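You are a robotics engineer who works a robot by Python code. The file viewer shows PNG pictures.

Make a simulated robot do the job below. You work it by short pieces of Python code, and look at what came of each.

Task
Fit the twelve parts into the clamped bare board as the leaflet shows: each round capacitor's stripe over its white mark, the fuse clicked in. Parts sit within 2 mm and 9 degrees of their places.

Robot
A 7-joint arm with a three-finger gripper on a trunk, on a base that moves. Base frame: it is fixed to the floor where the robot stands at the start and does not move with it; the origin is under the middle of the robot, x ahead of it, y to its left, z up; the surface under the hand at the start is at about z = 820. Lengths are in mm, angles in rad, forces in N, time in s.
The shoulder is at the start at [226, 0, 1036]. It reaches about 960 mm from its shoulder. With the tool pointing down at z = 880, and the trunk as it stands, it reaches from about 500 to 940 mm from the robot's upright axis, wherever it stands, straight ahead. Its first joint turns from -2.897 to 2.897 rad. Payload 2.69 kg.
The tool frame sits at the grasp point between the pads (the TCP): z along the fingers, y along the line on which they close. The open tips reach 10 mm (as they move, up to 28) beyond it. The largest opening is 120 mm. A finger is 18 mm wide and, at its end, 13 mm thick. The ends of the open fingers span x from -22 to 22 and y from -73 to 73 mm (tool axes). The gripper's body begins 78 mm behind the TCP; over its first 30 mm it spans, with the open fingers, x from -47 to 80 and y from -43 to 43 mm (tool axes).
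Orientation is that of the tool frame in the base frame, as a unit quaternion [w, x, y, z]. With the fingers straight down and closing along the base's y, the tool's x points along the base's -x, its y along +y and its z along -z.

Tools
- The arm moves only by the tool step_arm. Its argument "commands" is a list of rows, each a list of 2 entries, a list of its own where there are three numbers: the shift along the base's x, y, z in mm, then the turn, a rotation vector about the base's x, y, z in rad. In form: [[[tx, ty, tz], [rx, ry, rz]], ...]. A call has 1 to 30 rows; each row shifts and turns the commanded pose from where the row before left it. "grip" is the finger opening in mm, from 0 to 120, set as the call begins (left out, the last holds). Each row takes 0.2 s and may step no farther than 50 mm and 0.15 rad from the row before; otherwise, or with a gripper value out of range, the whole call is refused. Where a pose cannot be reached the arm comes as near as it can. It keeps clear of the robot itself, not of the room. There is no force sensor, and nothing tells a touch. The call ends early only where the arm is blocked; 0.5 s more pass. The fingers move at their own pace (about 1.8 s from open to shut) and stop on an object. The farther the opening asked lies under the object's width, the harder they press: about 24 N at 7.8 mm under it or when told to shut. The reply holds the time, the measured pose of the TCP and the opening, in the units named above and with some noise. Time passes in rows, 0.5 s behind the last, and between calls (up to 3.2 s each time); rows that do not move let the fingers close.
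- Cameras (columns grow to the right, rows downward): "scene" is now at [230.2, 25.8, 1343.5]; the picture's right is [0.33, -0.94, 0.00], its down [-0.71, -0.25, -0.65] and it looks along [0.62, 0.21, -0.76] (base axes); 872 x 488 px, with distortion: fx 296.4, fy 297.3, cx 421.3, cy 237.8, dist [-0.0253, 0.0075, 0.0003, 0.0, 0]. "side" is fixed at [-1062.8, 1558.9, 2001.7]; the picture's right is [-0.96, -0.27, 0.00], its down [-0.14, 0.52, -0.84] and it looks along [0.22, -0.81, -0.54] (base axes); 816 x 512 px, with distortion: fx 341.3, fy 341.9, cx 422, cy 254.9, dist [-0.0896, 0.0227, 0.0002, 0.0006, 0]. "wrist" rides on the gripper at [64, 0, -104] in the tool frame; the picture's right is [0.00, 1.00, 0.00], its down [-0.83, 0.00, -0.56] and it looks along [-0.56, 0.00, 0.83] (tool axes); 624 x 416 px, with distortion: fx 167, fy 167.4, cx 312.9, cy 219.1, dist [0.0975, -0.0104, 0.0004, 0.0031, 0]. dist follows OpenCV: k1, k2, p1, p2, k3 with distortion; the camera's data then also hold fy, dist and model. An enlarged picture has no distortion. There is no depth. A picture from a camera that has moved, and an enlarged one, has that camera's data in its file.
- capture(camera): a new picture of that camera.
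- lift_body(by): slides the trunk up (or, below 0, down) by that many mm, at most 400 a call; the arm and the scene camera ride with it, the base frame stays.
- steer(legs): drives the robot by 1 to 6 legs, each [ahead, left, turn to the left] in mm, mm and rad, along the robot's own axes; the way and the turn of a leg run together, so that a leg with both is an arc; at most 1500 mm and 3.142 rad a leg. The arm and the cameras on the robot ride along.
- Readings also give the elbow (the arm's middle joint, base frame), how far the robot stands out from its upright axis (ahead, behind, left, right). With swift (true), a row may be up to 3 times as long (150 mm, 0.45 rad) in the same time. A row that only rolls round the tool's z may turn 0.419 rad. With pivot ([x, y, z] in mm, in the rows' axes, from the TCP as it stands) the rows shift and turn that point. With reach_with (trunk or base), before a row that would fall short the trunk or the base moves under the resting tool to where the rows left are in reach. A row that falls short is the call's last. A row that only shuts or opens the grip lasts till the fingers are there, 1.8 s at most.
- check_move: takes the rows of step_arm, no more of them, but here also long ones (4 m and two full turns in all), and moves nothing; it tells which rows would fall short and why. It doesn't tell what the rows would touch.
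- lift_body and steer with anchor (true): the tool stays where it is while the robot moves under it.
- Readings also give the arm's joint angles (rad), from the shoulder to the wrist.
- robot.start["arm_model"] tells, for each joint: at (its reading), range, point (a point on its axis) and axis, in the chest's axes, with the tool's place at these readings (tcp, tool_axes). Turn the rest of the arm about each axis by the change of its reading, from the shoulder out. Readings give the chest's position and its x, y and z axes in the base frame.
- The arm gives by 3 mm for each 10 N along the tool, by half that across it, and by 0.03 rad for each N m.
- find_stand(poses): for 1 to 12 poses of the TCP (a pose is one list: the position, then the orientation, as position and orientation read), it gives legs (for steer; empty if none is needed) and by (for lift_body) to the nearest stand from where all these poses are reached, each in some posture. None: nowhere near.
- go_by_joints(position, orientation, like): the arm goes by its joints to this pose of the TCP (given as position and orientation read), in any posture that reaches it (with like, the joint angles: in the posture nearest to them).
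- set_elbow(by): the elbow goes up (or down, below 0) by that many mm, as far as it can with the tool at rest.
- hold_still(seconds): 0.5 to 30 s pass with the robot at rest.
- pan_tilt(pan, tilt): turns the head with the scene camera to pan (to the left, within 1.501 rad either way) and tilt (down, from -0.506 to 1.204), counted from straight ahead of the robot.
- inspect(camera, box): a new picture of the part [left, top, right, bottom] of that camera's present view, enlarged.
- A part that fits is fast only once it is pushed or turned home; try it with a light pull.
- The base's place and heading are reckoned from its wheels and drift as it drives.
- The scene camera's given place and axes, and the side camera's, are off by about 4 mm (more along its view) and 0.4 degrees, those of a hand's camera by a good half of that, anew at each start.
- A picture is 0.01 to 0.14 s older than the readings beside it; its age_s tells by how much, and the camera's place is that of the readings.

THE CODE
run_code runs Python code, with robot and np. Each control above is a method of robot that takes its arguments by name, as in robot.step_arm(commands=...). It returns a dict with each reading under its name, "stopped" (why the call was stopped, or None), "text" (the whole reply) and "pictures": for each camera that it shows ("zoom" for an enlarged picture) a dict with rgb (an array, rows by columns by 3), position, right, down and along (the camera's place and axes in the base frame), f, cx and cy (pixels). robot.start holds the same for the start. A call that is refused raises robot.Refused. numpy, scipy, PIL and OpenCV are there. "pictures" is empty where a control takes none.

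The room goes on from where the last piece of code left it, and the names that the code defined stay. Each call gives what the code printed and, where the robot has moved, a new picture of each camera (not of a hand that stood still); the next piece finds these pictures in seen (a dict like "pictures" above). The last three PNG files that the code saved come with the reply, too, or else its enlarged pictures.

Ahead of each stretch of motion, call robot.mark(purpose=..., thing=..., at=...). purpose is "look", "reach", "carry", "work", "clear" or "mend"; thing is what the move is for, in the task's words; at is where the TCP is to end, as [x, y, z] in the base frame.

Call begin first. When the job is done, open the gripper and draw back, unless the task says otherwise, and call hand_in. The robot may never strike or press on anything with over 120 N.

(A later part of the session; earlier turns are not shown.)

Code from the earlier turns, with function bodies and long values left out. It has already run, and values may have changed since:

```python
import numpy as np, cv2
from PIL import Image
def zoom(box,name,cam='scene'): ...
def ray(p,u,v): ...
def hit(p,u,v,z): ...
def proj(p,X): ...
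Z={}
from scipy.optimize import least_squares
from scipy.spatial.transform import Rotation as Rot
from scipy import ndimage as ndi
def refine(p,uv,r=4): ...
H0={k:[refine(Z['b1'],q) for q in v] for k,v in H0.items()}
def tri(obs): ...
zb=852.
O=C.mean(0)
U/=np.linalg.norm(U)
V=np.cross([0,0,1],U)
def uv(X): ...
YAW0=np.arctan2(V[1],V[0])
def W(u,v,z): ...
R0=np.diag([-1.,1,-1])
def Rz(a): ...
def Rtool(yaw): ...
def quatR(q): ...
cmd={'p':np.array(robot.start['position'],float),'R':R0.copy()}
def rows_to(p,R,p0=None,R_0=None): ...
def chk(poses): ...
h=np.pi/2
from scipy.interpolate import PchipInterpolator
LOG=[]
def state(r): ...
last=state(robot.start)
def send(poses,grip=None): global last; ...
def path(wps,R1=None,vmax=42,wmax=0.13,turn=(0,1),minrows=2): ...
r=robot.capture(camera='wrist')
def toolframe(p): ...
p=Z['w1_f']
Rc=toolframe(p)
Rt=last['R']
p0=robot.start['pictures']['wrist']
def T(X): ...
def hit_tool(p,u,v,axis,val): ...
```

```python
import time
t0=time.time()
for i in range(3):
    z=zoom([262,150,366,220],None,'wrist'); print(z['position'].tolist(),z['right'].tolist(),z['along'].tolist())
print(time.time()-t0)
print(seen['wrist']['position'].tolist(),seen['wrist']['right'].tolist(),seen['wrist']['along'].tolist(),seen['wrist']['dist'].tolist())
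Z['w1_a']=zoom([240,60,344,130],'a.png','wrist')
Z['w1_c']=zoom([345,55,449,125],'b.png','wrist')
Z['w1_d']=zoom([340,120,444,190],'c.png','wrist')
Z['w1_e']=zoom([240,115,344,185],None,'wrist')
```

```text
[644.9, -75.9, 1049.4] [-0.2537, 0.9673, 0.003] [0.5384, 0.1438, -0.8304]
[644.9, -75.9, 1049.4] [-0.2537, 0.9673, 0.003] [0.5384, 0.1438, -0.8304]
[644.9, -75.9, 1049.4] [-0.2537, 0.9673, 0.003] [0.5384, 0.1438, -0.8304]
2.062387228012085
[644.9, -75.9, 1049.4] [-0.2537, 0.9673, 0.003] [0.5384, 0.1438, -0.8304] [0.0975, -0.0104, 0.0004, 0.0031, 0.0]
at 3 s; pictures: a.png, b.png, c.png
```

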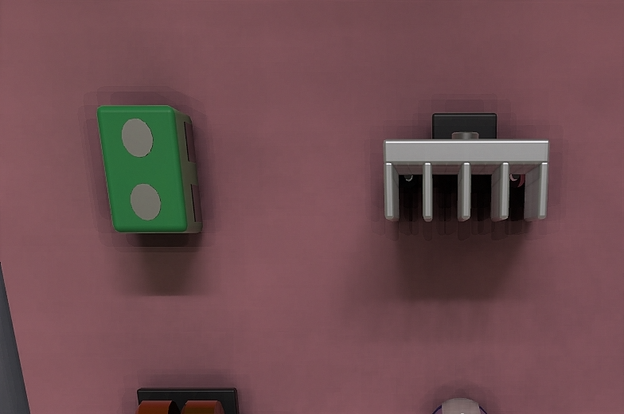

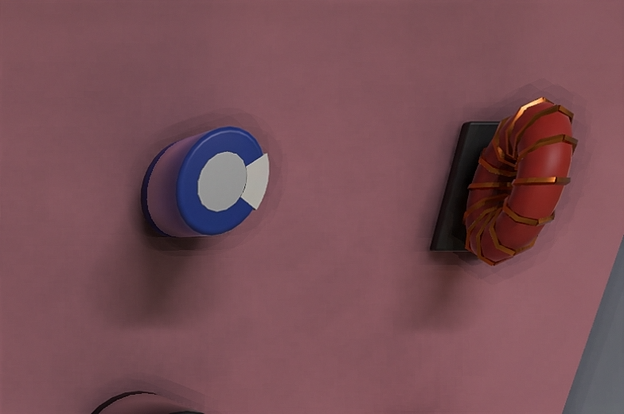

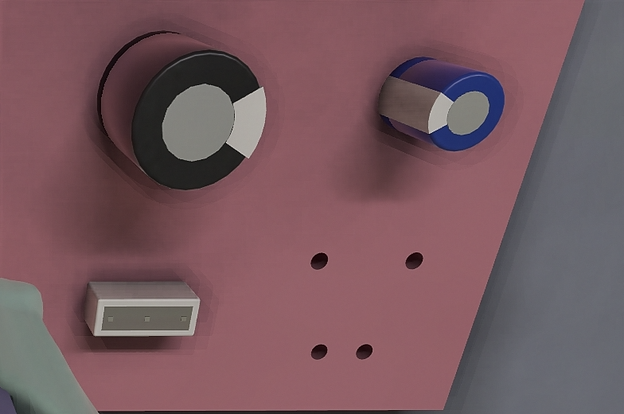

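```python
HOLES={'term':[(0,4),(0,-4)],'film':[(0,7.5),(0,-7.5)],'choke':[(-4,6.5),(4,6.5),(-4,-6.5),(4,-6.5)],
'sink':[(-9,0),(0,-5),(9,0)],'big':[(0,5),(0,-5)],'tor':[(-6,0),(6,0)],'trafo':[(-5,10),(5,10),(-10,-10),(10,-10)],
'c1':[(0,2.5),(0,-2.5)],'c2':[(0,2.5),(0,-2.5)],'c3':[(0,2.5),(0,-2.5)],'conn':[(0,7.5),(0,0),(0,-7.5)]}
M={'wm':np.zeros(6),'sm':np.zeros(6),'B':np.array([O[0],O[1],852.,YAW0])}
for k,v in H0.items():
    P=uv([hit(Z['b1'],*q,zb) for q in v]); M['g_'+k]=(P-np.array(HOLES[k])).mean(0)
M['F']=np.array([*W(268,-2,838),YAW0])
POSE={}
def camR(p):
    R=np.stack([p['right'],p['down'],p['along']],1); u_,_,vt=np.linalg.svd(R); return u_@vt
def addpose(name,p,kind):
    POSE[name]=dict(p=np.array(p['position'],float),R=camR(p),kind=kind); M['d_'+name]=np.zeros(6)
def cam(name,M_=None):
    M_=M if M_ is None else M_
    P=POSE[name]; m=M_['wm' if P['kind']=='w' else 'sm']+M_['d_'+name]
    return P['p']+P['R']@m[:3], P['R']@Rot.from_rotvec(m[3:]/1000).as_matrix()
def cpic(p):
    c,R=cam(p['pose']); q=dict(p); q['position']=c; q['right'],q['down'],q['along']=R.T; return q
def fr(F,X):
    X=np.array(X,float); return F[:3]+X@Rz(F[3]).T
def ifr(F,X): return (np.array(X,float)-F[:3])@Rz(F[3])
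def BW(u,v,w=0): return fr(M['B'],[u,v,w])
def FW(u,v,w=0): return fr(M['F'],[u,v,w])
def ortho(p,X,half,s=20,yaw=None):
    yaw=M['B'][3] if yaw is None else yaw
    hu,hv=(half,half) if np.isscalar(half) else half
    a=np.arange(-hu*s,hu*s+1)/s; b=np.arange(hv*s,-hv*s-1,-1)/s
    A,B=np.meshgrid(a,b); Rr=Rz(yaw)
    G=np.array(X)+A[...,None]*Rr[:,0]+B[...,None]*Rr[:,1]
    q=proj(cpic(p),G).astype(np.float32)
    return cv2.remap(p['rgb'],q[...,0],q[...,1],cv2.INTER_CUBIC),G
def inside(p,X,m=8):
    c=cpic(p)
    if (np.array(X)-c['position'])@c['along']<1: return False
    q=proj(c,X); h_,w_=p['rgb'].shape[:2]; return m<q[0]<w_-m and m<q[1]<h_-m
def circ(p,X,r,sign,search=1.5,band=0.45,ch=None,s=20,angs=None):
    """centre of a circle of radius r near X (level); sign=+1: brighter outside. returns world point, radius, rms, share"""
    half=np.ceil(r+search+1.5); im,G=ortho(p,X,half,s)
    g=im.astype(np.float32).mean(2) if ch is None else im.astype(np.float32)@np.array(ch,np.float32)
    g=cv2.GaussianBlur(g,(0,0),1.5); n=int(half*s)
    gx=cv2.Sobel(g,cv2.CV_32F,1,0); gy=cv2.Sobel(g,cv2.CV_32F,0,1)
    k=int((r+0.6)*s); yy,xx=np.mgrid[-k:k+1,-k:k+1]; rr=np.hypot(xx,yy)+1e-6; ring=np.exp(-((rr-r*s)/(0.15*s))**2/2)
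    mag=np.hypot(gx,gy)+1e-3; sc=np.sqrt(mag)/mag
    S=sign*(cv2.filter2D(gx*sc,-1,(ring*xx/rr).astype(np.float32))+cv2.filter2D(gy*sc,-1,(ring*yy/rr).astype(np.float32)))
    yy,xx=np.mgrid[:2*n+1,:2*n+1]; S[np.hypot(xx-n,yy-n)>search*s]=-1e9
    cy,cx=np.unravel_index(S.argmax(),S.shape); c=np.array([cx,cy],float); rad=r*s
    th=np.linspace(0,2*np.pi,72,endpoint=False) if angs is None else -np.radians(angs); D=np.stack([np.cos(th),np.sin(th)],1)
    for it in range(2):
        t=np.arange(rad-band*s,rad+band*s,0.25); Pp=c+t[None,:,None]*D[:,None,:]
        pr=ndi.map_coordinates(g,[Pp[...,1],Pp[...,0]],order=1); dg=sign*ndi.gaussian_filter1d(pr,3,axis=1,order=1)
        j=dg.argmax(1); st=dg.max(1); ok=(j>0)&(j<len(t)-1)&(st>0.3*np.median(st))&(st>0)
        if ok.sum()<10: return None
        E=c+t[j][ok,None]*D[ok]
        o=least_squares(lambda x:np.linalg.norm(E-x[:2],axis=1)-x[2],[*c,rad],loss='cauchy',f_scale=1.0)
        c=o.x[:2];rad=o.x[2]
    Xw=np.array([ndi.map_coordinates(G[...,i],[[c[1]],[c[0]]],order=1)[0] for i in range(3)])
    return Xw,rad/s,float(np.sqrt(np.mean(o.fun**2))/s),float(np.mean(np.abs(o.fun)<0.15*s)*ok.mean()),float(np.median(st))
OBS=[]  # (pose, point key, normalised xy, sigma)
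def addobs(p,key,q,sig=0.5):
    OBS.append((p['pose'],key,np.array([(q[0]-p['cx'])/p['f'],(q[1]-p['cy'])/p['f']]),sig/p['f']))
def point(key,M_):
    if key[0]=='h': return fr(M_['B'],[*(M_['g_'+key[1]]+HOLES[key[1]][key[2]]),0])
    if key[0]=='b3': return fr(M_['B'],M_[key[1]])
    if key[0]=='f': return fr(M_['F'],[*(M_[key[1]]+np.array(key[2])),0])
    if key[0]=='f3': return fr(M_['F'],M_[key[1]]+(np.array(key[2]) if len(key)>2 else 0))
PRI={'wm':(np.zeros(6),np.array([2.5,2.5,2.5,4,4,4])),'sm':(np.zeros(6),np.array([4,4,6,7,7,7]))}
def solve(free=None,verbose=True,obs=None):
    obs=OBS if obs is None else obs
    keys=[k for k in M if (free is None or k in free)]
    x0=np.concatenate([M[k] for k in keys]); idx=np.cumsum([0]+[len(M[k]) for k in keys]); M0=dict(M)
    pts=sorted(set(o[1] for o in obs),key=str); pi={k:i for i,k in enumerate(pts)}; ps=sorted(set(o[0] for o in obs)); qi={k:i for i,k in enumerate(ps)}
    I=np.array([pi[o[1]] for o in obs]);J=np.array([qi[o[0]] for o in obs]); Y=np.array([o[2] for o in obs]); S=np.array([o[3] for o in obs])
    def un(x):
        m=dict(M0)
        for i,k in enumerate(keys): m[k]=x[idx[i]:idx[i+1]]
        return m
    def res(x):
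        m=un(x); X=np.array([point(k,m) for k in pts]); cs=[cam(n,m) for n in ps]
        Cc=np.array([c[0] for c in cs]);Rr=np.array([c[1] for c in cs])
        Xc=np.einsum('ni,nij->nj',X[I]-Cc[J],Rr[J]); e=(Xc[:,:2]/Xc[:,2:]-Y)/S[:,None]
        e=e/(1+(e**2).sum(1,keepdims=True)/4)**0.25
        out=[e.ravel()]
        for k in keys:
            if k in PRI: out.append((m[k]-PRI[k][0])/PRI[k][1])
            elif k.startswith('d_'): out.append(m[k]/(np.array([.4,.4,.4,2.5,2.5,2.5]) if POSE[k[2:]]['kind']=='w' else np.array([.4,.4,.4,.5,.5,.5])))
            elif k in('B','F'): out.append((m[k]-M0[k])/np.array([100,100,100,1]))
            else: out.append((m[k]-M0[k])/20)
        return np.concatenate(out)
    o=least_squares(res,x0,x_scale='jac',max_nfev=40)
    M.update(un(o.x)); e=np.linalg.norm(o.fun[:2*len(obs)].reshape(-1,2),axis=1)
    if verbose:
        print('rms',np.sqrt(np.mean(e**2)).round(2),'n',len(obs),'bad',[(obs[i][0],obs[i][1],round(e[i],1)) for i in np.where(e>2.5)[0]])
    return o,keys,idx
PRI['g_trafo']=(M['g_trafo'].copy(),np.array([.01,.01]))
for n,ks,kind in [('S0',['b1','f1'],'s'),('W0',['w_b'],'w'),('W1',['w1_all','w1_f','w1_b','w1_a','w1_c','w1_d','w1_e'],'w'),('S1',['s1_f'],'s')]:
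    addpose(n,Z[ks[0]],kind)
    for k in ks: Z[k]['pose']=n
for k,v in H0.items():
    for i,q in enumerate(v): addobs(Z['b1'],('h',k,i),q,0.35)
for k,i,q in [('trafo',0,(431,241)),('trafo',1,(401,245)),('trafo',2,(473,204)),('trafo',3,(412,213)),('conn',0,(234,276)),('conn',2,(248,251)),('big',0,(593,166)),('tor',0,(380,299))]:
    addobs(Z['w_b'],('h',k,i),refine(Z['w_b'],q,3),0.6)
for k,i,q in [('trafo',0,(532,261)),('trafo',1,(506,261)),('trafo',2,(588,205)),('trafo',3,(538,205)),('conn',0,(365,270)),('conn',1,(377,251)),('conn',2,(390,231)),('tor',0,(461,342)),('tor',1,(435,343)),('c3',0,(497,164)),('c3',1,(508,149)),('c1',0,(378,337)),('c2',1,(441,246)),('sink',2,(598,268))]:
    addobs(Z['w1_b'],('h',k,i),refine(Z['w1_b'],q,4),0.5)
M['ft']=np.array([-77.,42.]); PRI['ft']=(M['ft'].copy(),np.array([.01,.01]))
for o_,a,b in [((-5,10),(188,120),(364,352)),((5,10),(217,121),(319,352)),((-10,-10),(176,161.5),(414,261)),((10,-10),(234.5,165),(319,261))]:
    addobs(Z['f1'],('f','ft',o_),a,0.7); addobs(Z['w1_d'],('f','ft',o_),b,0.7)
for n,ini,a,b in [('fc0',(-104,65),(126,87),(476,377)),('fc1',(106,65),(724,124),(93,378)),('fc2',(-104,-65),(130,395),(588,52))]:
    M[n]=np.array(ini,float); addobs(Z['f1'],('f',n,(0,0)),a,1.2); addobs(Z['w1_all'],('f',n,(0,0)),b,1.0)
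solve()
print({k:M[k] for k in M})
```

```text
rms 0.42 n 64 bad []
{'wm': array([ 0.54,  0.88, -0.09,  0.22, -1.25,  3.02]), 'sm': array([  0.03,   3.14,  -1.89,   2.14, -11.55,  -2.76]), 'B': array([599.46, 221.71, 851.93,  -1.31]), 'g_term': array([-70.51,  32.55]), 'g_film': array([-70.48,  -1.44]), 'g_choke': array([-66.45, -35.46]), 'g_sink': array([-30.49,   7.52]), 'g_big': array([-28.47, -32.49]), 'g_tor': array([17.43, 39.5 ]), 'g_trafo': array([14.49, -5.52]), 'g_c1': array([51.47, 34.45]), 'g_c2': array([51.48,  1.43]), 'g_c3': array([ 51.47, -31.6 ]), 'g_conn': array([76.46,  0.41]), 'F': array([667.69, -37.55, 835.01,  -1.32]), 'd_S0': array([ 0.  ,  0.03, -0.01,  0.01, -0.06, -0.01]), 'd_W0': array([ 0.05,  0.06, -0.02, -1.26,  0.38,  0.91]), 'd_W1': array([-0.04, -0.04,  0.02,  1.34, -0.86,  0.27]), 'd_S1': array([-0., -0., -0.,  0.,  0.,  0.]), 'ft': array([-77.,  42.]), 'fc0': array([-103.57,   66.  ]), 'fc1': array([105.96,  65.68]), 'fc2': array([-103.96,  -65.76])}
at 3 s; pictures: none, as the robot has not moved
```

```python
for k in HOLES:
    M['g_'+k]=np.round(M['g_'+k]-0.5)+0.5; PRI['g_'+k]=(M['g_'+k].copy(),np.array([.02,.02]))
solve()
Z['s1_g']=zoom([490,220,590,290],None); Z['s1_g']['pose']='S1'
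def up(p,box,k,name=None,grid=20):
    x0,y0,x1,y1=box
    im=cv2.resize(p['rgb'][y0:y1,x0:x1],None,fx=k,fy=k,interpolation=cv2.INTER_CUBIC).copy()
    im=(255*(im/255.)**0.75).astype(np.uint8)
    for x in range(-(-x0//grid)*grid,x1,grid):
        X=int((x-x0+.5)*k); cv2.line(im,(X,0),(X,8),(255,255,0),1); cv2.putText(im,str(x),(X-12,20),0,0.35,(255,255,0))
    for y in range(-(-y0//grid)*grid,y1,grid):
        Y=int((y-y0+.5)*k); cv2.line(im,(0,Y),(8,Y),(255,255,0),1); cv2.putText(im,str(y),(10,Y+4),0,0.35,(255,255,0))
    if name: Image.fromarray(im).save(name)
    return im
Image.fromarray(Z['s1_g']['rgb']).save('a.png')
Image.fromarray(Z['w1_e']['rgb']).save('b.png')
def tri2(*obs):
    X,e=tri([(cpic(Z[k]),q) for k,q in obs]); return ifr(M['F'],X),np.round(e,2)
print('big',tri2(('f1',(380,188)),('w1_d',(198.5,122))))
print('ca',tri2(('f1',(217,194.5)),('w1_d',(468,113.5))))
print('cc',tri2(('f1',(380,303)),('w1_c',(222,181))))
print('film',tri2(('f1',(512,137)),('w1_f',(327.5,150))))
print('conn',tri2(('f1',(350,131.5)),('w1_d',(147,319))))
print('fuse',tri2(('f1',(657,155)),('w1_f',(90,153.5))))
print('sink',tri2(('f1',(526,302)),('w1_a',(549,141))),tri2(('f1',(606,307)),('w1_a',(385,141))))
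```

```text
rms 0.47 n 64 bad []
big (array([-26.92,  -0.32,  30.5 ]), array([0.05, 0.05]))
ca (array([-77.46,   0.22,  20.99]), array([0.25, 0.25]))
cc (array([-28.99, -40.15,  21.57]), array([0.1, 0.1]))
film (array([25.64, 39.85, 14.24]), array([0.55, 0.55]))
conn (array([-28.99,  40.06,  12.22]), array([0.04, 0.04]))
fuse (array([76.38, 42.57,  7.14]), array([0., 0.]))
sink (array([ 13.83, -42.42,  29.71]), array([0.62, 0.62])) (array([ 37.42, -42.6 ,  30.4 ]), array([0.3, 0.3]))
at 3 s; pictures: a.png, b.png
```

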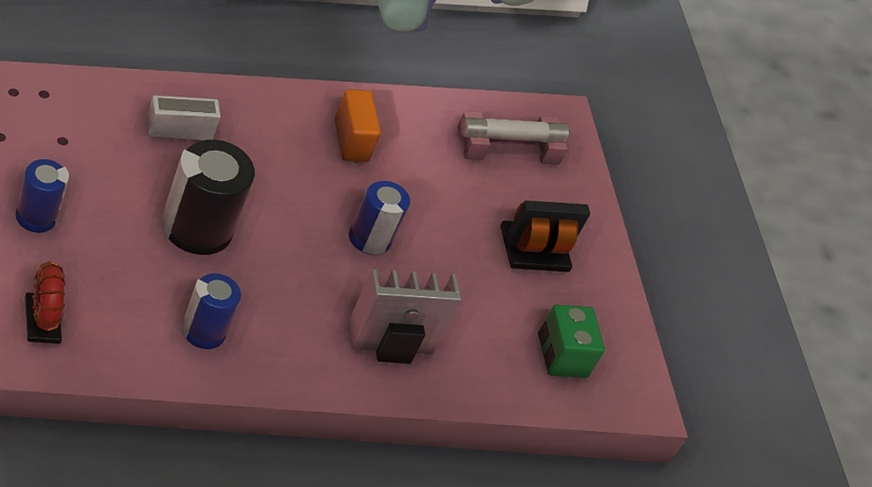

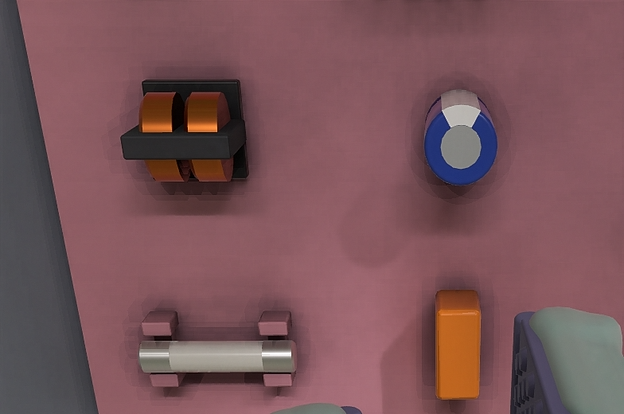

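```python
def addcirc(key,pics,r,sign,search=1.5,sig=0.4,**kw):
    out=[]
    for p in pics:
        X=point(key,M)
        if not inside(p,X,15): continue
        c=circ(p,X,r,sign,search,**kw)
        if c is None: continue
        out.append((p['pose'],round(c[1],2),round(c[2],2),round(c[3],2),(c[0]-X)[:2]))
        if c[3]>0.6: addobs(p,key,proj(cpic(p),c[0]),sig)
    return out
M['big']=np.array([-26.9,-.3,30.5]);M['ca']=np.array([-77.5,.2,21]);M['cc']=np.array([-29,-40.1,21.3])
M['cb']=tri2(('f1',(539,216)),('w1_e',(460,147)))[0]
M['t0']=tri2(('s1_g',(577,315)),('w1_a',(145,201.5)))[0];M['t1']=tri2(('s1_g',(583,338)),('w1_a',(137,137)))[0]
print(M['cb'],M['t0'],M['t1'])
for k,w,r_ in [('big','w1_d',5.8),('ca','w1_d',3.6),('cc','w1_c',3.6),('cb','w1_e',3.6),('t0','w1_a',2.3),('t1','w1_a',2.3)]:
    print(k,addcirc(('f3',k),[Z['f1'] if k[0]!='t' else Z['s1_g'],Z[w]],r_,-1,ch=(1,0,0)))
solve()
print({k:M[k] for k in M if k[:2]!='g_'})
NR=np.array([[0,1,0],[-0.8316,0,-0.5555],[-0.5555,0,0.8316]]).T; NR=np.linalg.svd(NR)[0]@np.linalg.svd(NR)[2]; NP=np.array([64,0,-104.])
def hand(name):
    c,R=cam(name); Rn=R@Rot.from_rotvec(M['wm'][3:]/1000).as_matrix().T
    cn=c-Rn@M['wm'][:3]; Rt=Rn@NR.T
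    return cn-Rt@NP,Rt
def toH(name,X): p,R=hand(name); return (np.array(X)-p)@R
def fromH(name,X): p,R=hand(name); return p+np.array(X)@R.T
def hitH(pic,q,axis,val):
    o,d=ray(cpic(pic),*q); p,R=hand(pic['pose']); o=(o-p)@R; d=d@R; return o+d*(val-o[axis])/d[axis]
for a,b in [((232,205),(429,305)),((386,110),(365,329)),((570,270),(372,212)),((62,408),(518,192))]:
    X,e=tri([(cpic(Z['w1_f']),a),(cpic(Z['s1_f']),b)]); print(toH('W1',X),e)
for q,y in [((234,207),-10),((237,305),-10),((385,111),10),((380,228),10),((376,292),10),((437,265),10),((200,385),-10)]:
    print(q,hitH(Z['w1_f'],q,1,y))
up(Z['s1_f'],(290,130,560,345),4,'a.png')
up(Z['w1_f'],(120,90,520,414),2.5,'b.png')
```

```text
[26.18 -0.04 21.17] [ 76.13 -36.16  15.41] [ 76.13 -44.24  15.26]
big [('S0', np.float64(6.02), 0.05, 0.82, array([-0.03,  0.17])), ('W1', np.float64(5.96), 0.05, 0.9, array([ 0.17, -0.03]))]
ca [('S0', np.float64(3.61), 0.09, 0.78, array([ 0.05, -0.62])), ('W1', np.float64(3.54), 0.03, 0.83, array([-0.17, -0.44]))]
cc [('S0', np.float64(3.58), 0.04, 0.82, array([-0.03, -0.01])), ('W1', np.float64(3.51), 0.03, 0.89, array([-0.06, -0.07]))]
cb [('S0', np.float64(3.57), 0.04, 0.82, array([0.02, 0.2 ])), ('W1', np.float64(3.53), 0.02, 0.83, array([-0.08,  0.01]))]
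t0 [('S1', np.float64(2.34), 0.06, 0.96, array([0.2, 0.2])), ('W1', np.float64(2.33), 0.02, 1.0, array([-0.  , -0.09]))]
t1 [('S1', np.float64(2.38), 0.08, 0.93, array([0.37, 0.2 ])), ('W1', np.float64(2.34), 0.02, 1.0, array([ 0.06, -0.12]))]
rms 0.44 n 76 bad []
{'wm': array([ 0.2 ,  0.77,  0.13,  0.62, -0.92,  3.21]), 'sm': array([ -0.71,   2.44,  -2.38,   0.76, -10.04,  -2.94]), 'B': array([599.38, 221.53, 851.76,  -1.32]), 'F': array([667.58, -37.92, 835.  ,  -1.32]), 'd_S0': array([-0.03,  0.02,  0.  ,  0.01, -0.08, -0.01]), 'd_W0': array([ 0.03,  0.07, -0.04, -1.24,  0.34,  0.95]), 'd_W1': array([-0.03, -0.05,  0.04,  1.48, -0.69,  0.31]), 'd_S1': array([ 0.02,  0.  , -0.01, -0.  ,  0.03, -0.  ]), 'ft': array([-77.,  42.]), 'fc0': array([-103.56,   65.96]), 'fc1': array([106.04,  65.69]), 'fc2': array([-103.93,  -65.66]), 'big': array([-26.97,  -0.02,  30.17]), 'ca': array([-76.96,  -0.06,  21.23]), 'cc': array([-29.01, -40.06,  21.23]), 'cb': array([26.01, -0.05, 21.21]), 't0': array([ 75.96, -36.05,  15.59]), 't1': array([ 75.97, -44.05,  15.56])}
[ 11.6  -10.69  23.65] [1.0654452874570828, 1.0654452874570517]
[23.23 10.45 25.5 ] [0.129743628660056, 0.12974362866012643]
[ 24.65  23.22 -25.62] [0.4348592055942642, 0.4348592055943028]
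[ 10.49 -23.06 -24.98] [0.0023554383598361245, 0.002355438359941419]
(234, 207) [  8.42 -10.    29.04]
(237, 305) [ -5.61 -10.    26.23]
(385, 111) [24.69 10.   20.09]
(380, 228) [ 8.88 10.   20.53]
(376, 292) [-1.96 10.   23.09]
(437, 265) [ 30.29  10.   -35.5 ]
(200, 385) [ 12.04 -10.   -23.44]
at 3 s; pictures: a.png, b.png
```

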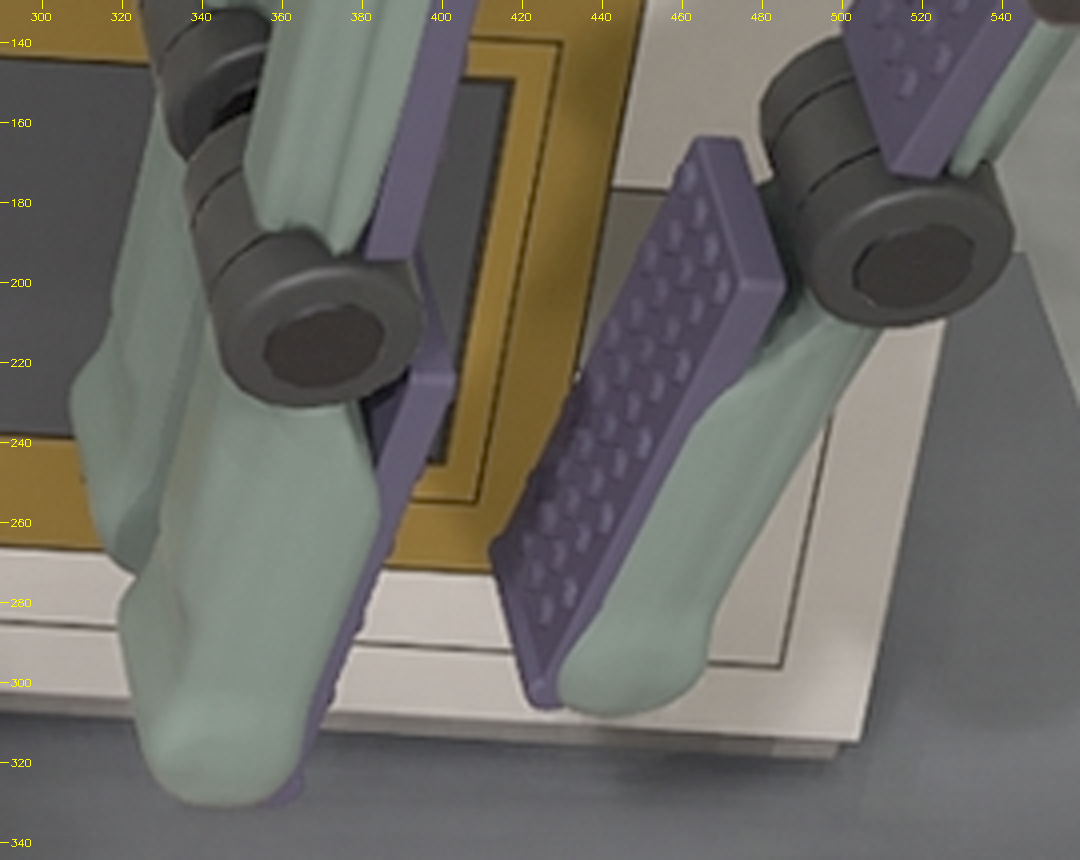

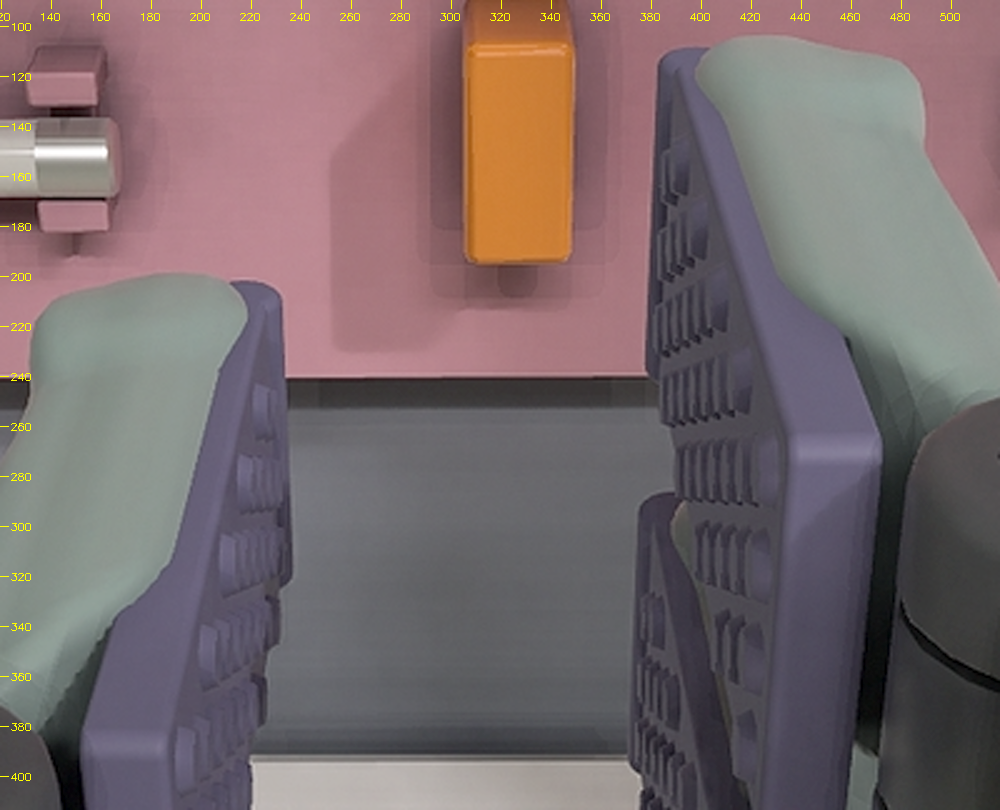

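```python
for zt in (25,26,27,28):
    print(zt,[hitH(Z['w1_f'],q,2,zt)[:2] for q in [(232,203),(236,323),(383,110),(378,241),(375,288)]])
for a,b in [((229,204),(425,306)),((236,322),(412,266)),((387,110),(361,330)),((436,266),(403,224)),((184,387),(475,201))]:
    X,e=tri([(cpic(Z['w1_f']),a),(cpic(Z['s1_f']),b)]); print(toH('W1',X),e)
def boxE(x0,x1,y0,y1,z0,z1):
    c=[(x0,y0),(x1,y0),(x1,y1),(x0,y1),(x0,y0)]
    return [np.array([(*q,z) for q in c],float) for z in (z0,z1)]+[np.array([(*q,z0),(*q,z1)],float) for q in c[:4]]
def cirE(x,y,z,r):
    t=np.linspace(0,2*np.pi,49); return [np.stack([x+r*np.cos(t),y+r*np.sin(t),z+0*t],1)]
def over(p,curves,k=4,pad=25,col=(0,255,255),size=None,extra=None):
    c=cpic(p); Q=[proj(c,e) for e in curves]; A=np.concatenate(Q)
    x0,y0=np.floor(A.min(0)-pad).astype(int); x1,y1=np.ceil(A.max(0)+pad).astype(int)
    if size: k=size/max(x1-x0,y1-y0); cx_,cy_=(x0+x1)/2,(y0+y1)/2; x0=cx_-size/k/2;y0=cy_-size/k/2; wh=(size,size)
    else: wh=(int((x1-x0)*k),int((y1-y0)*k))
    im=cv2.warpAffine(p['rgb'],np.array([[k,0,-x0*k],[0,k,-y0*k]],float),wh,flags=cv2.INTER_CUBIC)
    im=(255*(im/255.)**0.7).astype(np.uint8); o=im.copy()
    for q in Q: cv2.polylines(o,[np.round((q-[x0,y0])*k*16).astype(np.int32)],False,col,1,cv2.LINE_AA,4)
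    for e in (extra or []): cv2.polylines(o,[np.round((proj(c,e)-[x0,y0])*k*16).astype(np.int32)],False,(255,0,255),1,cv2.LINE_AA,4)
    return cv2.addWeighted(im,0.3,o,0.7,0)
def place(E,F,u,v,w=0,yaw=0): return [fr(F,e@Rz(yaw).T+[u,v,w]) for e in E]
MOD={'film':boxE(-3.5,3.5,-9,9,0,15),'conn':boxE(-3.5,3.5,-10,10,0,12),'term':boxE(-5,5,-8,8,0,15)+cirE(0,4,15.5,2.35)+cirE(0,-4,15.5,2.35)}
rows=[]
for ks in (('w1_f','w1_d','w1_a'),('s1_g',)*3):
    rows.append(np.hstack([over(Z[ks[0]],place(MOD['film'],M['F'],26,40),size=450,pad=12),over(Z[ks[1]],place(MOD['conn'],M['F'],-29,40,0,h),size=450,pad=12),over(Z[ks[2]],place(MOD['term'],M['F'],76,-40),size=450,pad=12)]))
Image.fromarray(np.vstack(rows)).save('a.png')
```

```text
25 [array([10.66, -9.94]), array([ -7.93, -10.17]), array([23.29, 10.12]), array([ 4.99, 10.15]), array([-2.3 ,  9.98])]
26 [array([ 10.25, -10.02]), array([ -8.48, -10.25]), array([22.98, 10.2 ]), array([ 4.54, 10.22]), array([-2.81, 10.06])]
27 [array([  9.84, -10.09]), array([ -9.03, -10.33]), array([22.67, 10.28]), array([ 4.09, 10.3 ]), array([-3.31, 10.13])]
28 [array([  9.44, -10.17]), array([ -9.58, -10.41]), array([22.37, 10.35]), array([ 3.64, 10.38]), array([-3.82, 10.21])]
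[ 10.51 -10.78  25.72] [0.4648562197826188, 0.464856219782708]
[ -8.1  -10.35  25.84] [0.16019571452078246, 0.1601957145208938]
[22.56 10.94 27.  ] [0.17182185980377707, 0.17182185980390682]
[ 22.76  12.17 -20.17] [0.10090959644466047, 0.10090959644460973]
[  9.39 -12.17 -19.51] [0.08948220257013421, 0.08948220257005136]
at 3 s; pictures: a.png
```

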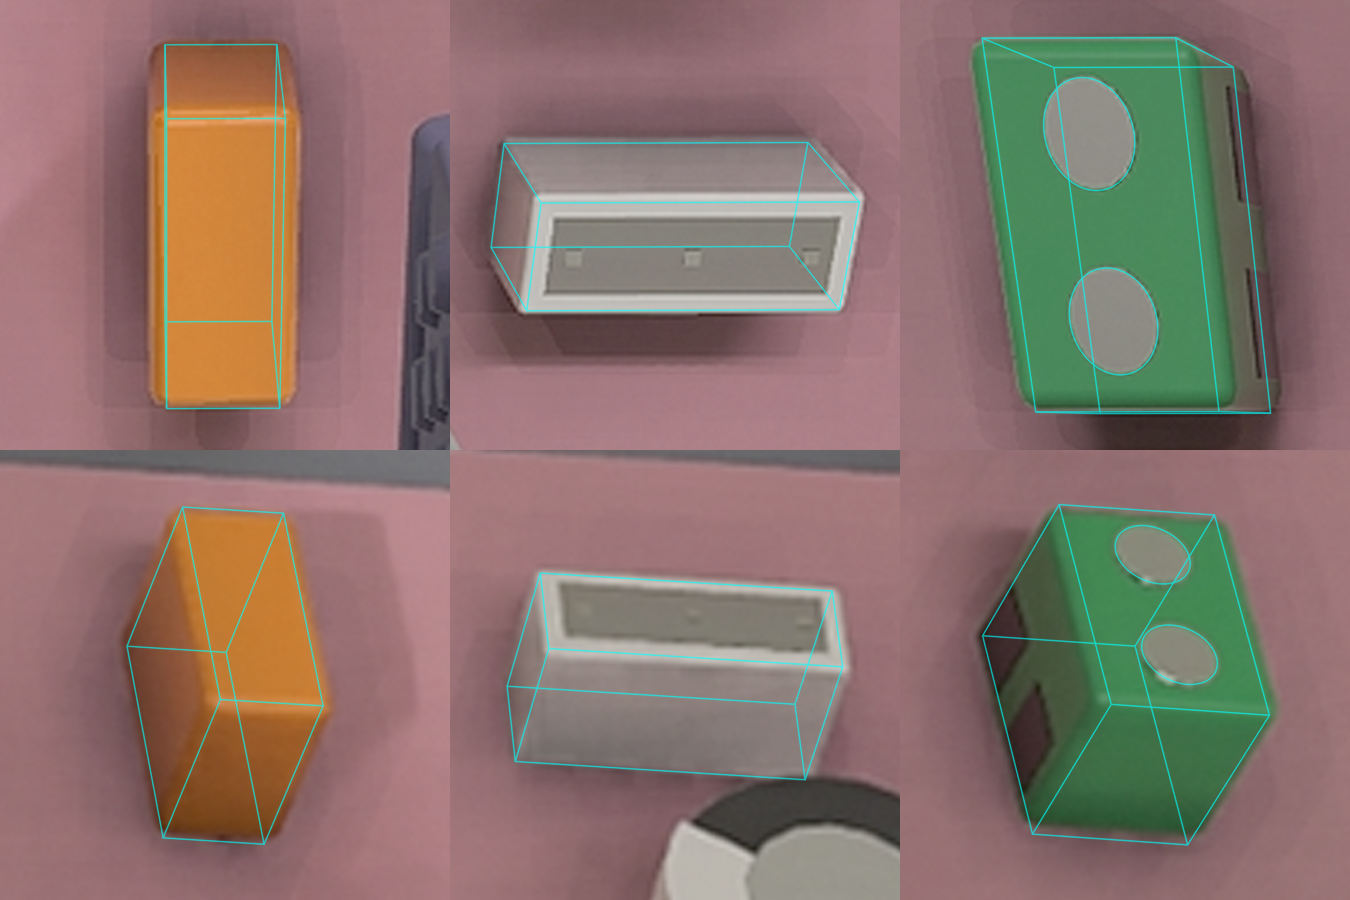

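```python
MOD={'film':boxE(-4.25,4.25,-9,9,0,15),'conn':boxE(-3.75,3.75,-10,10,0,12),'term':boxE(-5.5,5.5,-8,8,0,15)+cirE(0,4,15.55,2.35)+cirE(0,-4,15.55,2.35)}
for k,v in dict(big=(-27,0),ca=(-77,0),cc=(-29,-40),cb=(26,0),t0=(76,-36),t1=(76,-44)).items():
    PRI[k]=(np.array([*v,M[k][2]]),np.array([.05,.05,1]))
solve()
cur={'name':'W1','n':1}
def Rh(yaw,F='B'): return Rz(M[F][3]+h+yaw)@R0
def setoff():
    p,R=hand(cur['name']); cur['dp']=cmd['p']-p; cur['dR']=cmd['R']@R.T
setoff(); print(cur)
def A(p): return np.array(p)+cur['dp']
def AR(R): return cur['dR']@R
FEAT={}
for k in HOLES:
    for i in range(len(HOLES[k])): FEAT[('h',k,i)]=dict(r=1.1,sign=1,ch=None)
for o_ in [(-5,10),(5,10),(-10,-10),(10,-10)]: FEAT[('f','ft',o_)]=dict(r=1.65,sign=1,ch=(1,0,0))
for k,r_ in [('big',6),('ca',3.55),('cc',3.55),('cb',3.55),('t0',2.35),('t1',2.35)]: FEAT[('f3',k)]=dict(r=r_,sign=-1,ch=(1,0,0))
TILES={}
def wpix(X,name):
    c,R=cam(name); x=(np.array(X)-c)@R
    if x[2]<5 or np.hypot(x[0],x[1])/x[2]>1.7: return None
    q,_=cv2.projectPoints(x[None],np.zeros(3),np.zeros(3),np.array([[167,0,312.9],[0,167.4,219.1],[0,0,1]]),np.array([0.0975,-0.0104,0.0004,0.0031,0]))
    return q.ravel()
def wtile(cx_,cy_,name,w_=104):
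    hh=w_*2/3
    x0=int(np.clip(cx_-w_/2,0,624-w_)); y0=int(np.clip(cy_-hh/2,0,416-hh-1))
    z=zoom([x0,y0,x0+w_,int(y0+hh)],None,'wrist'); z['pose']=name; return z
def detect(name,search=2.5,verbose=False):
    global OBS
    OBS=[o for o in OBS if o[0]!=name]; n=0
    for key,f in FEAT.items():
        X=point(key,M); best=None
        for p in TILES[name]:
            if inside(p,X,22):
                q=proj(cpic(p),X); m=min(q[0],624-q[0],q[1],416-q[1])
                if best is None or m>best[0]: best=(m,p)
        if best is None: continue
        p=best[1]; c=circ(p,X,f['r'],f['sign'],search,ch=f['ch'])
        if c is None: continue
        ok=c[3]>0.7 and abs(c[1]-f['r'])<0.17 and c[4]>0.4
        if verbose: print(key,np.round(c[1:],2),(c[0]-X)[:2],ok)
        if ok: addobs(p,key,proj(cpic(p),c[0]),0.4); n+=1
    return n
def snap(maxd=170,verbose=False,search=2.2):
    cur['n']+=1; name='W%d'%cur['n']; prev=cur['name']
    z=zoom([261,150,365,219],None,'wrist'); z['pose']=name; addpose(name,z,'w'); cur['name']=name
    TILES[name]=[z]; c=cam(name)[0]
    Q=[wpix(point(k,M),name) for k in FEAT if np.linalg.norm((point(k,M)-c)[:2])<maxd]
    Q=[q for q in Q if q is not None and 10<q[0]<614 and 8<q[1]<295]
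    while Q:
        best=None
        for q in Q:
            for dx in (-38,0,38):
                for dy in (-22,0,22):
                    cc_=q+[dx,dy]; n=sum(abs(a[0]-cc_[0])<=41 and abs(a[1]-cc_[1])<=25 for a in Q)
                    if best is None or n>best[0]: best=(n,cc_)
        cc_=best[1]; TILES[name].append(wtile(*cc_,name)); Q=[a for a in Q if not(abs(a[0]-cc_[0])<=41 and abs(a[1]-cc_[1])<=25)]
    for s_ in (search,0.7):
        n=detect(name,s_,verbose and s_==0.7)
        if n>=2: solve(['d_'+name],verbose=(s_==0.7),obs=[o for o in OBS if o[0]==name])
    setoff(); p,R=hand(name)
    print(name,'feats',n,'delta',M['d_'+name],'hand in B',ifr(M['B'],p),'in F',ifr(M['F'],p),'cmd-hand',cur['dp'],Rot.from_matrix(cur['dR']).as_rotvec()*1000)
    return z
robot.mark(purpose='reach',thing='orange film capacitor',at=FW(26,40,31.5).tolist())
r=send(path([A(FW(26,40,70)),A(FW(26,40,31.5))],AR(Rh(0,'F')),vmax=25))
z=snap(verbose=True)
Image.fromarray(over(z,place(MOD['film'],M['F'],26,40),size=700,pad=50)).save('a.png')
```

```text
rms 0.45 n 76 bad []
{'name': 'W1', 'n': 1, 'dp': array([ 0.21, -2.54, -0.37]), 'dR': array([[ 1.,  0., -0.],
       [-0.,  1.,  0.],
       [ 0., -0.,  1.]])}
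t 4.5 at uv [289.97  36.82] z 868.6 err(u,v,z) [ 0.27 -0.58  2.45] rot err mrad [4.61 0.35 1.15] gap 19.9 stopped None
('f', 'ft', (-5, 10)) [1.77 0.01 1.   4.75] [-0.01 -0.03] True
('f', 'ft', (5, 10)) [1.77 0.01 1.   4.8 ] [-0.01 -0.04] True
('f', 'ft', (-10, -10)) [1.77 0.01 1.   4.97] [-0.01  0.  ] True
('f', 'ft', (10, -10)) [1.77 0.01 1.   5.1 ] [-0.01 -0.02] True
('f3', 'big') [5.94 0.12 0.85 5.46] [ 0.01 -0.03] True
('f3', 'ca') [3.53 0.03 0.83 5.57] [0.01 0.06] True
('f3', 'cc') [3.5  0.03 0.92 6.77] [-0.    0.02] True
('f3', 'cb') [3.51 0.03 0.86 5.16] [-0.01 -0.05] True
('f3', 't0') [2.34 0.02 1.   3.72] [0.01 0.01] True
('f3', 't1') [2.34 0.02 1.   4.16] [0. 0.] True
rms 0.62 n 10 bad []
W2 feats 10 delta [ 0.96 -0.89 -1.28  0.39  0.82  0.48] hand in B [296.15  39.51  16.02] in F [27.84 39.13 32.75] cmd-hand [ 0.59 -0.53 -1.62] [-5.73 -0.9  -3.73]
at 5 s; pictures: scene, wrist, side, a.png
```

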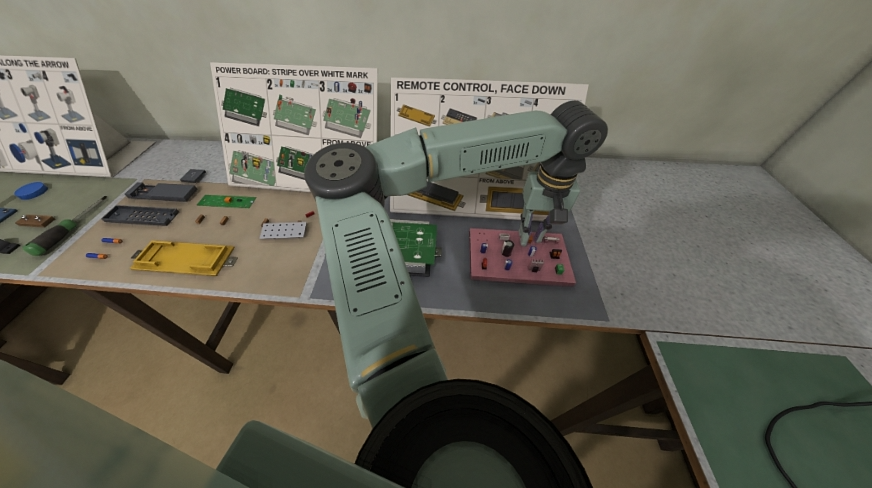

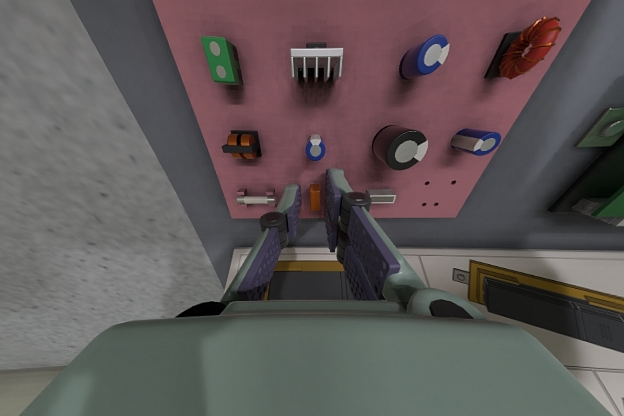

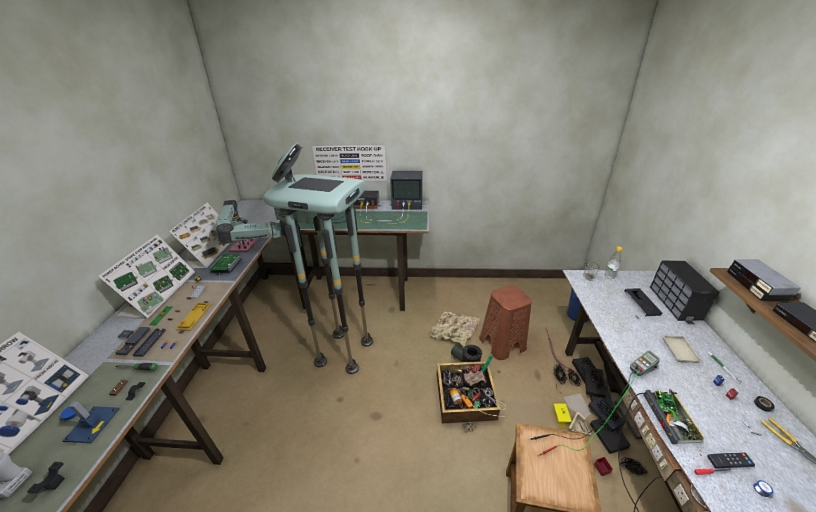

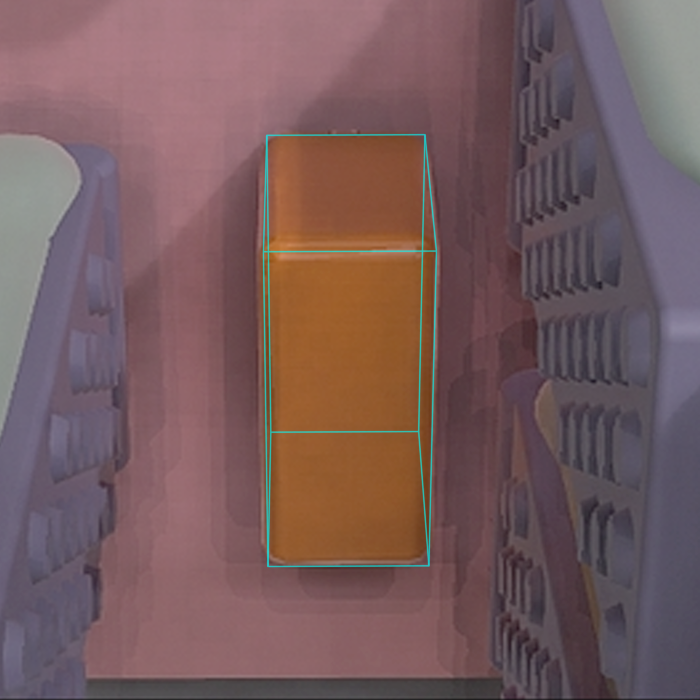

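```python
print([p['position'].tolist() for p in TILES['W2']],[p['age_s'] for p in TILES['W2']]); print(seen['wrist']['position'])
for k in FEAT:
    if k[0]=='f': FEAT[k]['r']=1.77
z=snap()
print([p['position'].tolist() for p in TILES['W3']][:2])
print(POSE['W2'],POSE['W3'])
print(robot.check_move(commands=[[[0,0,0],[0,0,0]]]))
```

```text
[[652.2, -72.1, 971.2], [652.2, -72.1, 971.2], [652.2, -72.1, 971.2], [652.2, -72.1, 971.2], [652.2, -72.1, 971.2], [652.2, -72.1, 971.2], [652.2, -72.1, 971.2]] [0.022, 0.022, 0.022, 0.022, 0.022, 0.022, 0.022]
[652.2 -72.1 971.2]
rms 0.62 n 10 bad []
W3 feats 10 delta [ 0.96 -0.89 -1.28  0.41  0.83  0.5 ] hand in B [296.15  39.51  16.02] in F [27.84 39.13 32.75] cmd-hand [ 0.59 -0.53 -1.62] [-5.74 -0.92 -3.73]
[[652.2, -72.1, 971.2], [652.2, -72.1, 971.2]]
{'p': array([652.2, -72.1, 971.2]), 'R': array([[-0.25,  0.8 ,  0.54],
       [ 0.97,  0.21,  0.14],
       [ 0.  ,  0.56, -0.83]]), 'kind': 'w'} {'p': array([652.2, -72.1, 971.2]), 'R': array([[-0.25,  0.8 ,  0.54],
       [ 0.97,  0.21,  0.14],
       [ 0.  ,  0.56, -0.83]]), 'kind': 'w'}
{'stopped': None, 'text': 'every row is in reach', 'every row is in reach': '', 'pictures': {}}
at 5 s; pictures: scene, wrist, side, 055_zoom.png, 056_zoom.png, 057_zoom.png
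```

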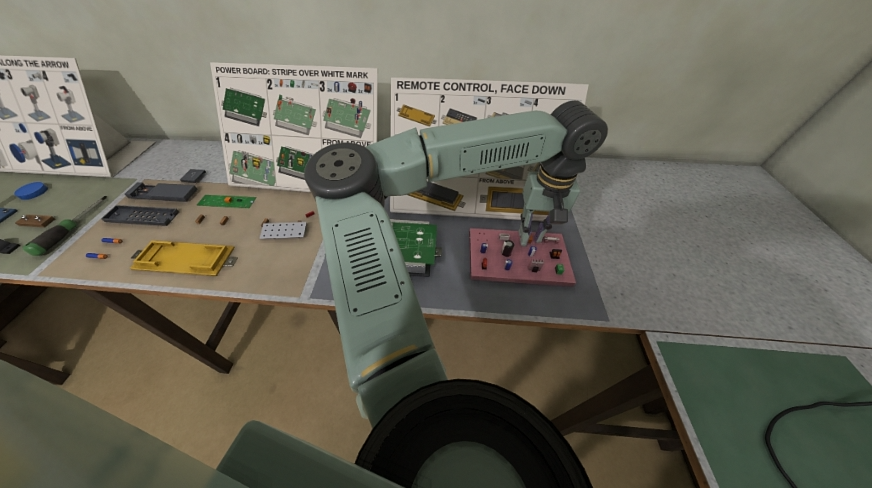

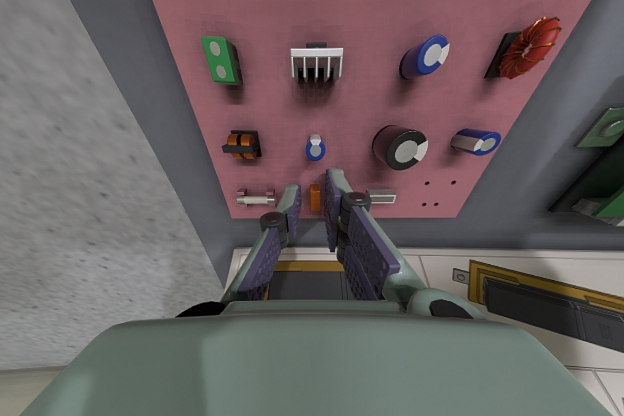

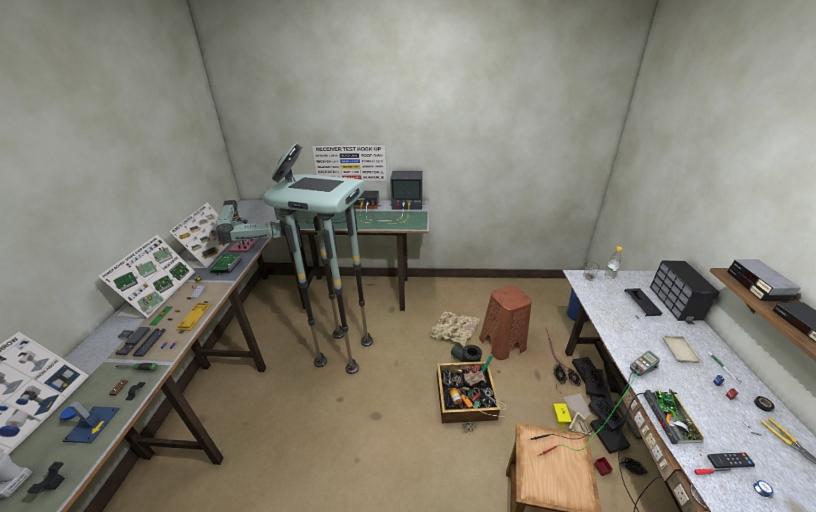

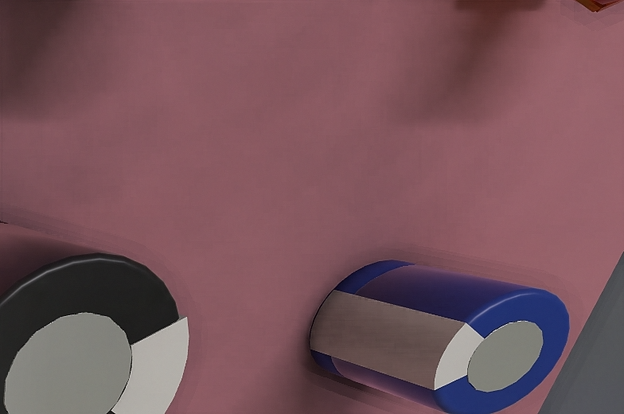

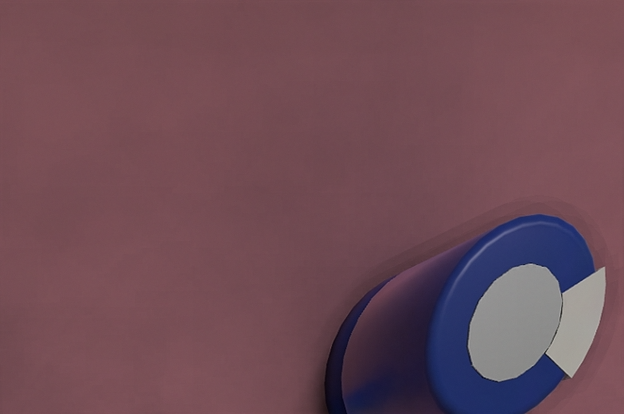

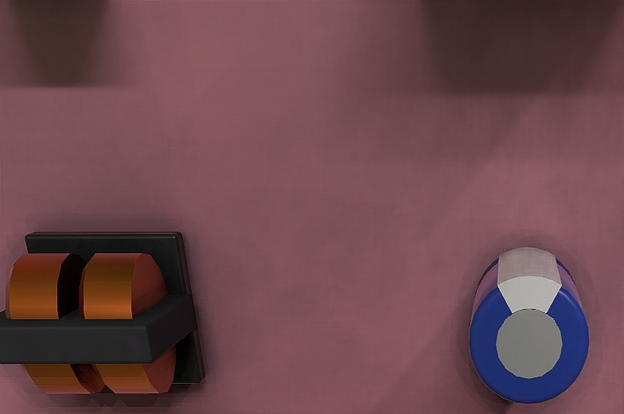

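```python
OBS=[o for o in OBS if o[0]!='W3']; del M['d_W3']; cur['name']='W2'
_add=addpose
def addpose(name,p,kind):
    _add(name,p,kind)
    if kind=='w': PRI['d_'+name]=(np.zeros(6),np.array([.8,.8,.8,3,3,3]))
for n in ('W0','W1','W2'): PRI['d_'+n]=(np.zeros(6),np.array([.8,.8,.8,3,3,3]))
solve(); print({k:M[k] for k in M if k[:2]!='g_'}); setoff(); print(cur)
print(ifr(M['F'],hand('W2')[0]))
for zt in (27,): print(zt,[hitH(Z['w1_f'],q,2,zt)[:2] for q in [(232,203),(236,323),(383,110),(378,241),(375,288)]])
```

```text
rms 0.43 n 86 bad []
{'wm': array([ 0.25,  0.74,  0.13,  0.45, -1.44,  3.67]), 'sm': array([-0.52,  1.99, -1.55,  0.64, -9.41, -2.3 ]), 'B': array([600.44, 221.26, 851.39,  -1.32]), 'F': array([668.37, -38.27, 834.67,  -1.32]), 'd_S0': array([-0.02, -0.01,  0.01,  0.03, -0.07, -0.02]), 'd_W0': array([ 0.06,  0.22, -0.04, -1.17, -0.32,  1.24]), 'd_W1': array([-0.54,  0.35,  0.7 ,  1.52, -0.8 ,  0.5 ]), 'd_S1': array([ 0.02,  0.03, -0.01, -0.03,  0.02,  0.01]), 'ft': array([-77.,  42.]), 'fc0': array([-103.58,   65.98]), 'fc1': array([106.02,  65.76]), 'fc2': array([-103.92,  -65.62]), 'big': array([-27.  ,   0.  ,  30.16]), 'ca': array([-77.  ,  -0.01,  21.22]), 'cc': array([-29.01, -40.  ,  21.25]), 'cb': array([26.  , -0.  , 21.18]), 't0': array([ 76.  , -35.99,  15.42]), 't1': array([ 76.  , -44.  ,  15.41]), 'd_W2': array([ 0.51, -0.5 , -0.64, -0.09,  0.3 ,  0.33])}
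{'name': 'W2', 'n': 3, 'dp': array([-0.24, -0.23, -1.34]), 'dR': array([[ 1.  ,  0.  , -0.  ],
       [-0.  ,  1.  ,  0.01],
       [ 0.  , -0.01,  1.  ]])}
[27.81 39.13 32.82]
27 [array([  9.86, -10.1 ]), array([ -9.01, -10.35]), array([22.68, 10.28]), array([ 4.09, 10.29]), array([-3.31, 10.12])]
at 5 s; pictures: none, as the robot has not moved
```

```python
r=send([(A(FW(26,40,31.7)),AR(Rh(0,'F')))])
z=snap()
MOD['film']=boxE(-4.5,4.5,-9,9,0,15)
Image.fromarray(over(z,place(MOD['film'],M['F'],26,40),size=700,pad=50)).save('a.png')
```

```text
t 5.0 at uv [286.33  37.55] z 866.3 err(u,v,z) [-1.54 -0.71  1.27] rot err mrad [-0.11 -4.42  0.48] gap 19.9 stopped None
rms 0.19 n 10 bad []
W4 feats 10 delta [-0.42 -1.12 -0.36 -0.05 -0.13  0.14] hand in B [293.6   40.26  15.22] in F [25.3  39.89 31.95] cmd-hand [ 0.04 -0.88 -1.59] [ 0.62  3.46 -5.17]
at 5 s; pictures: scene, wrist, side, a.png
```

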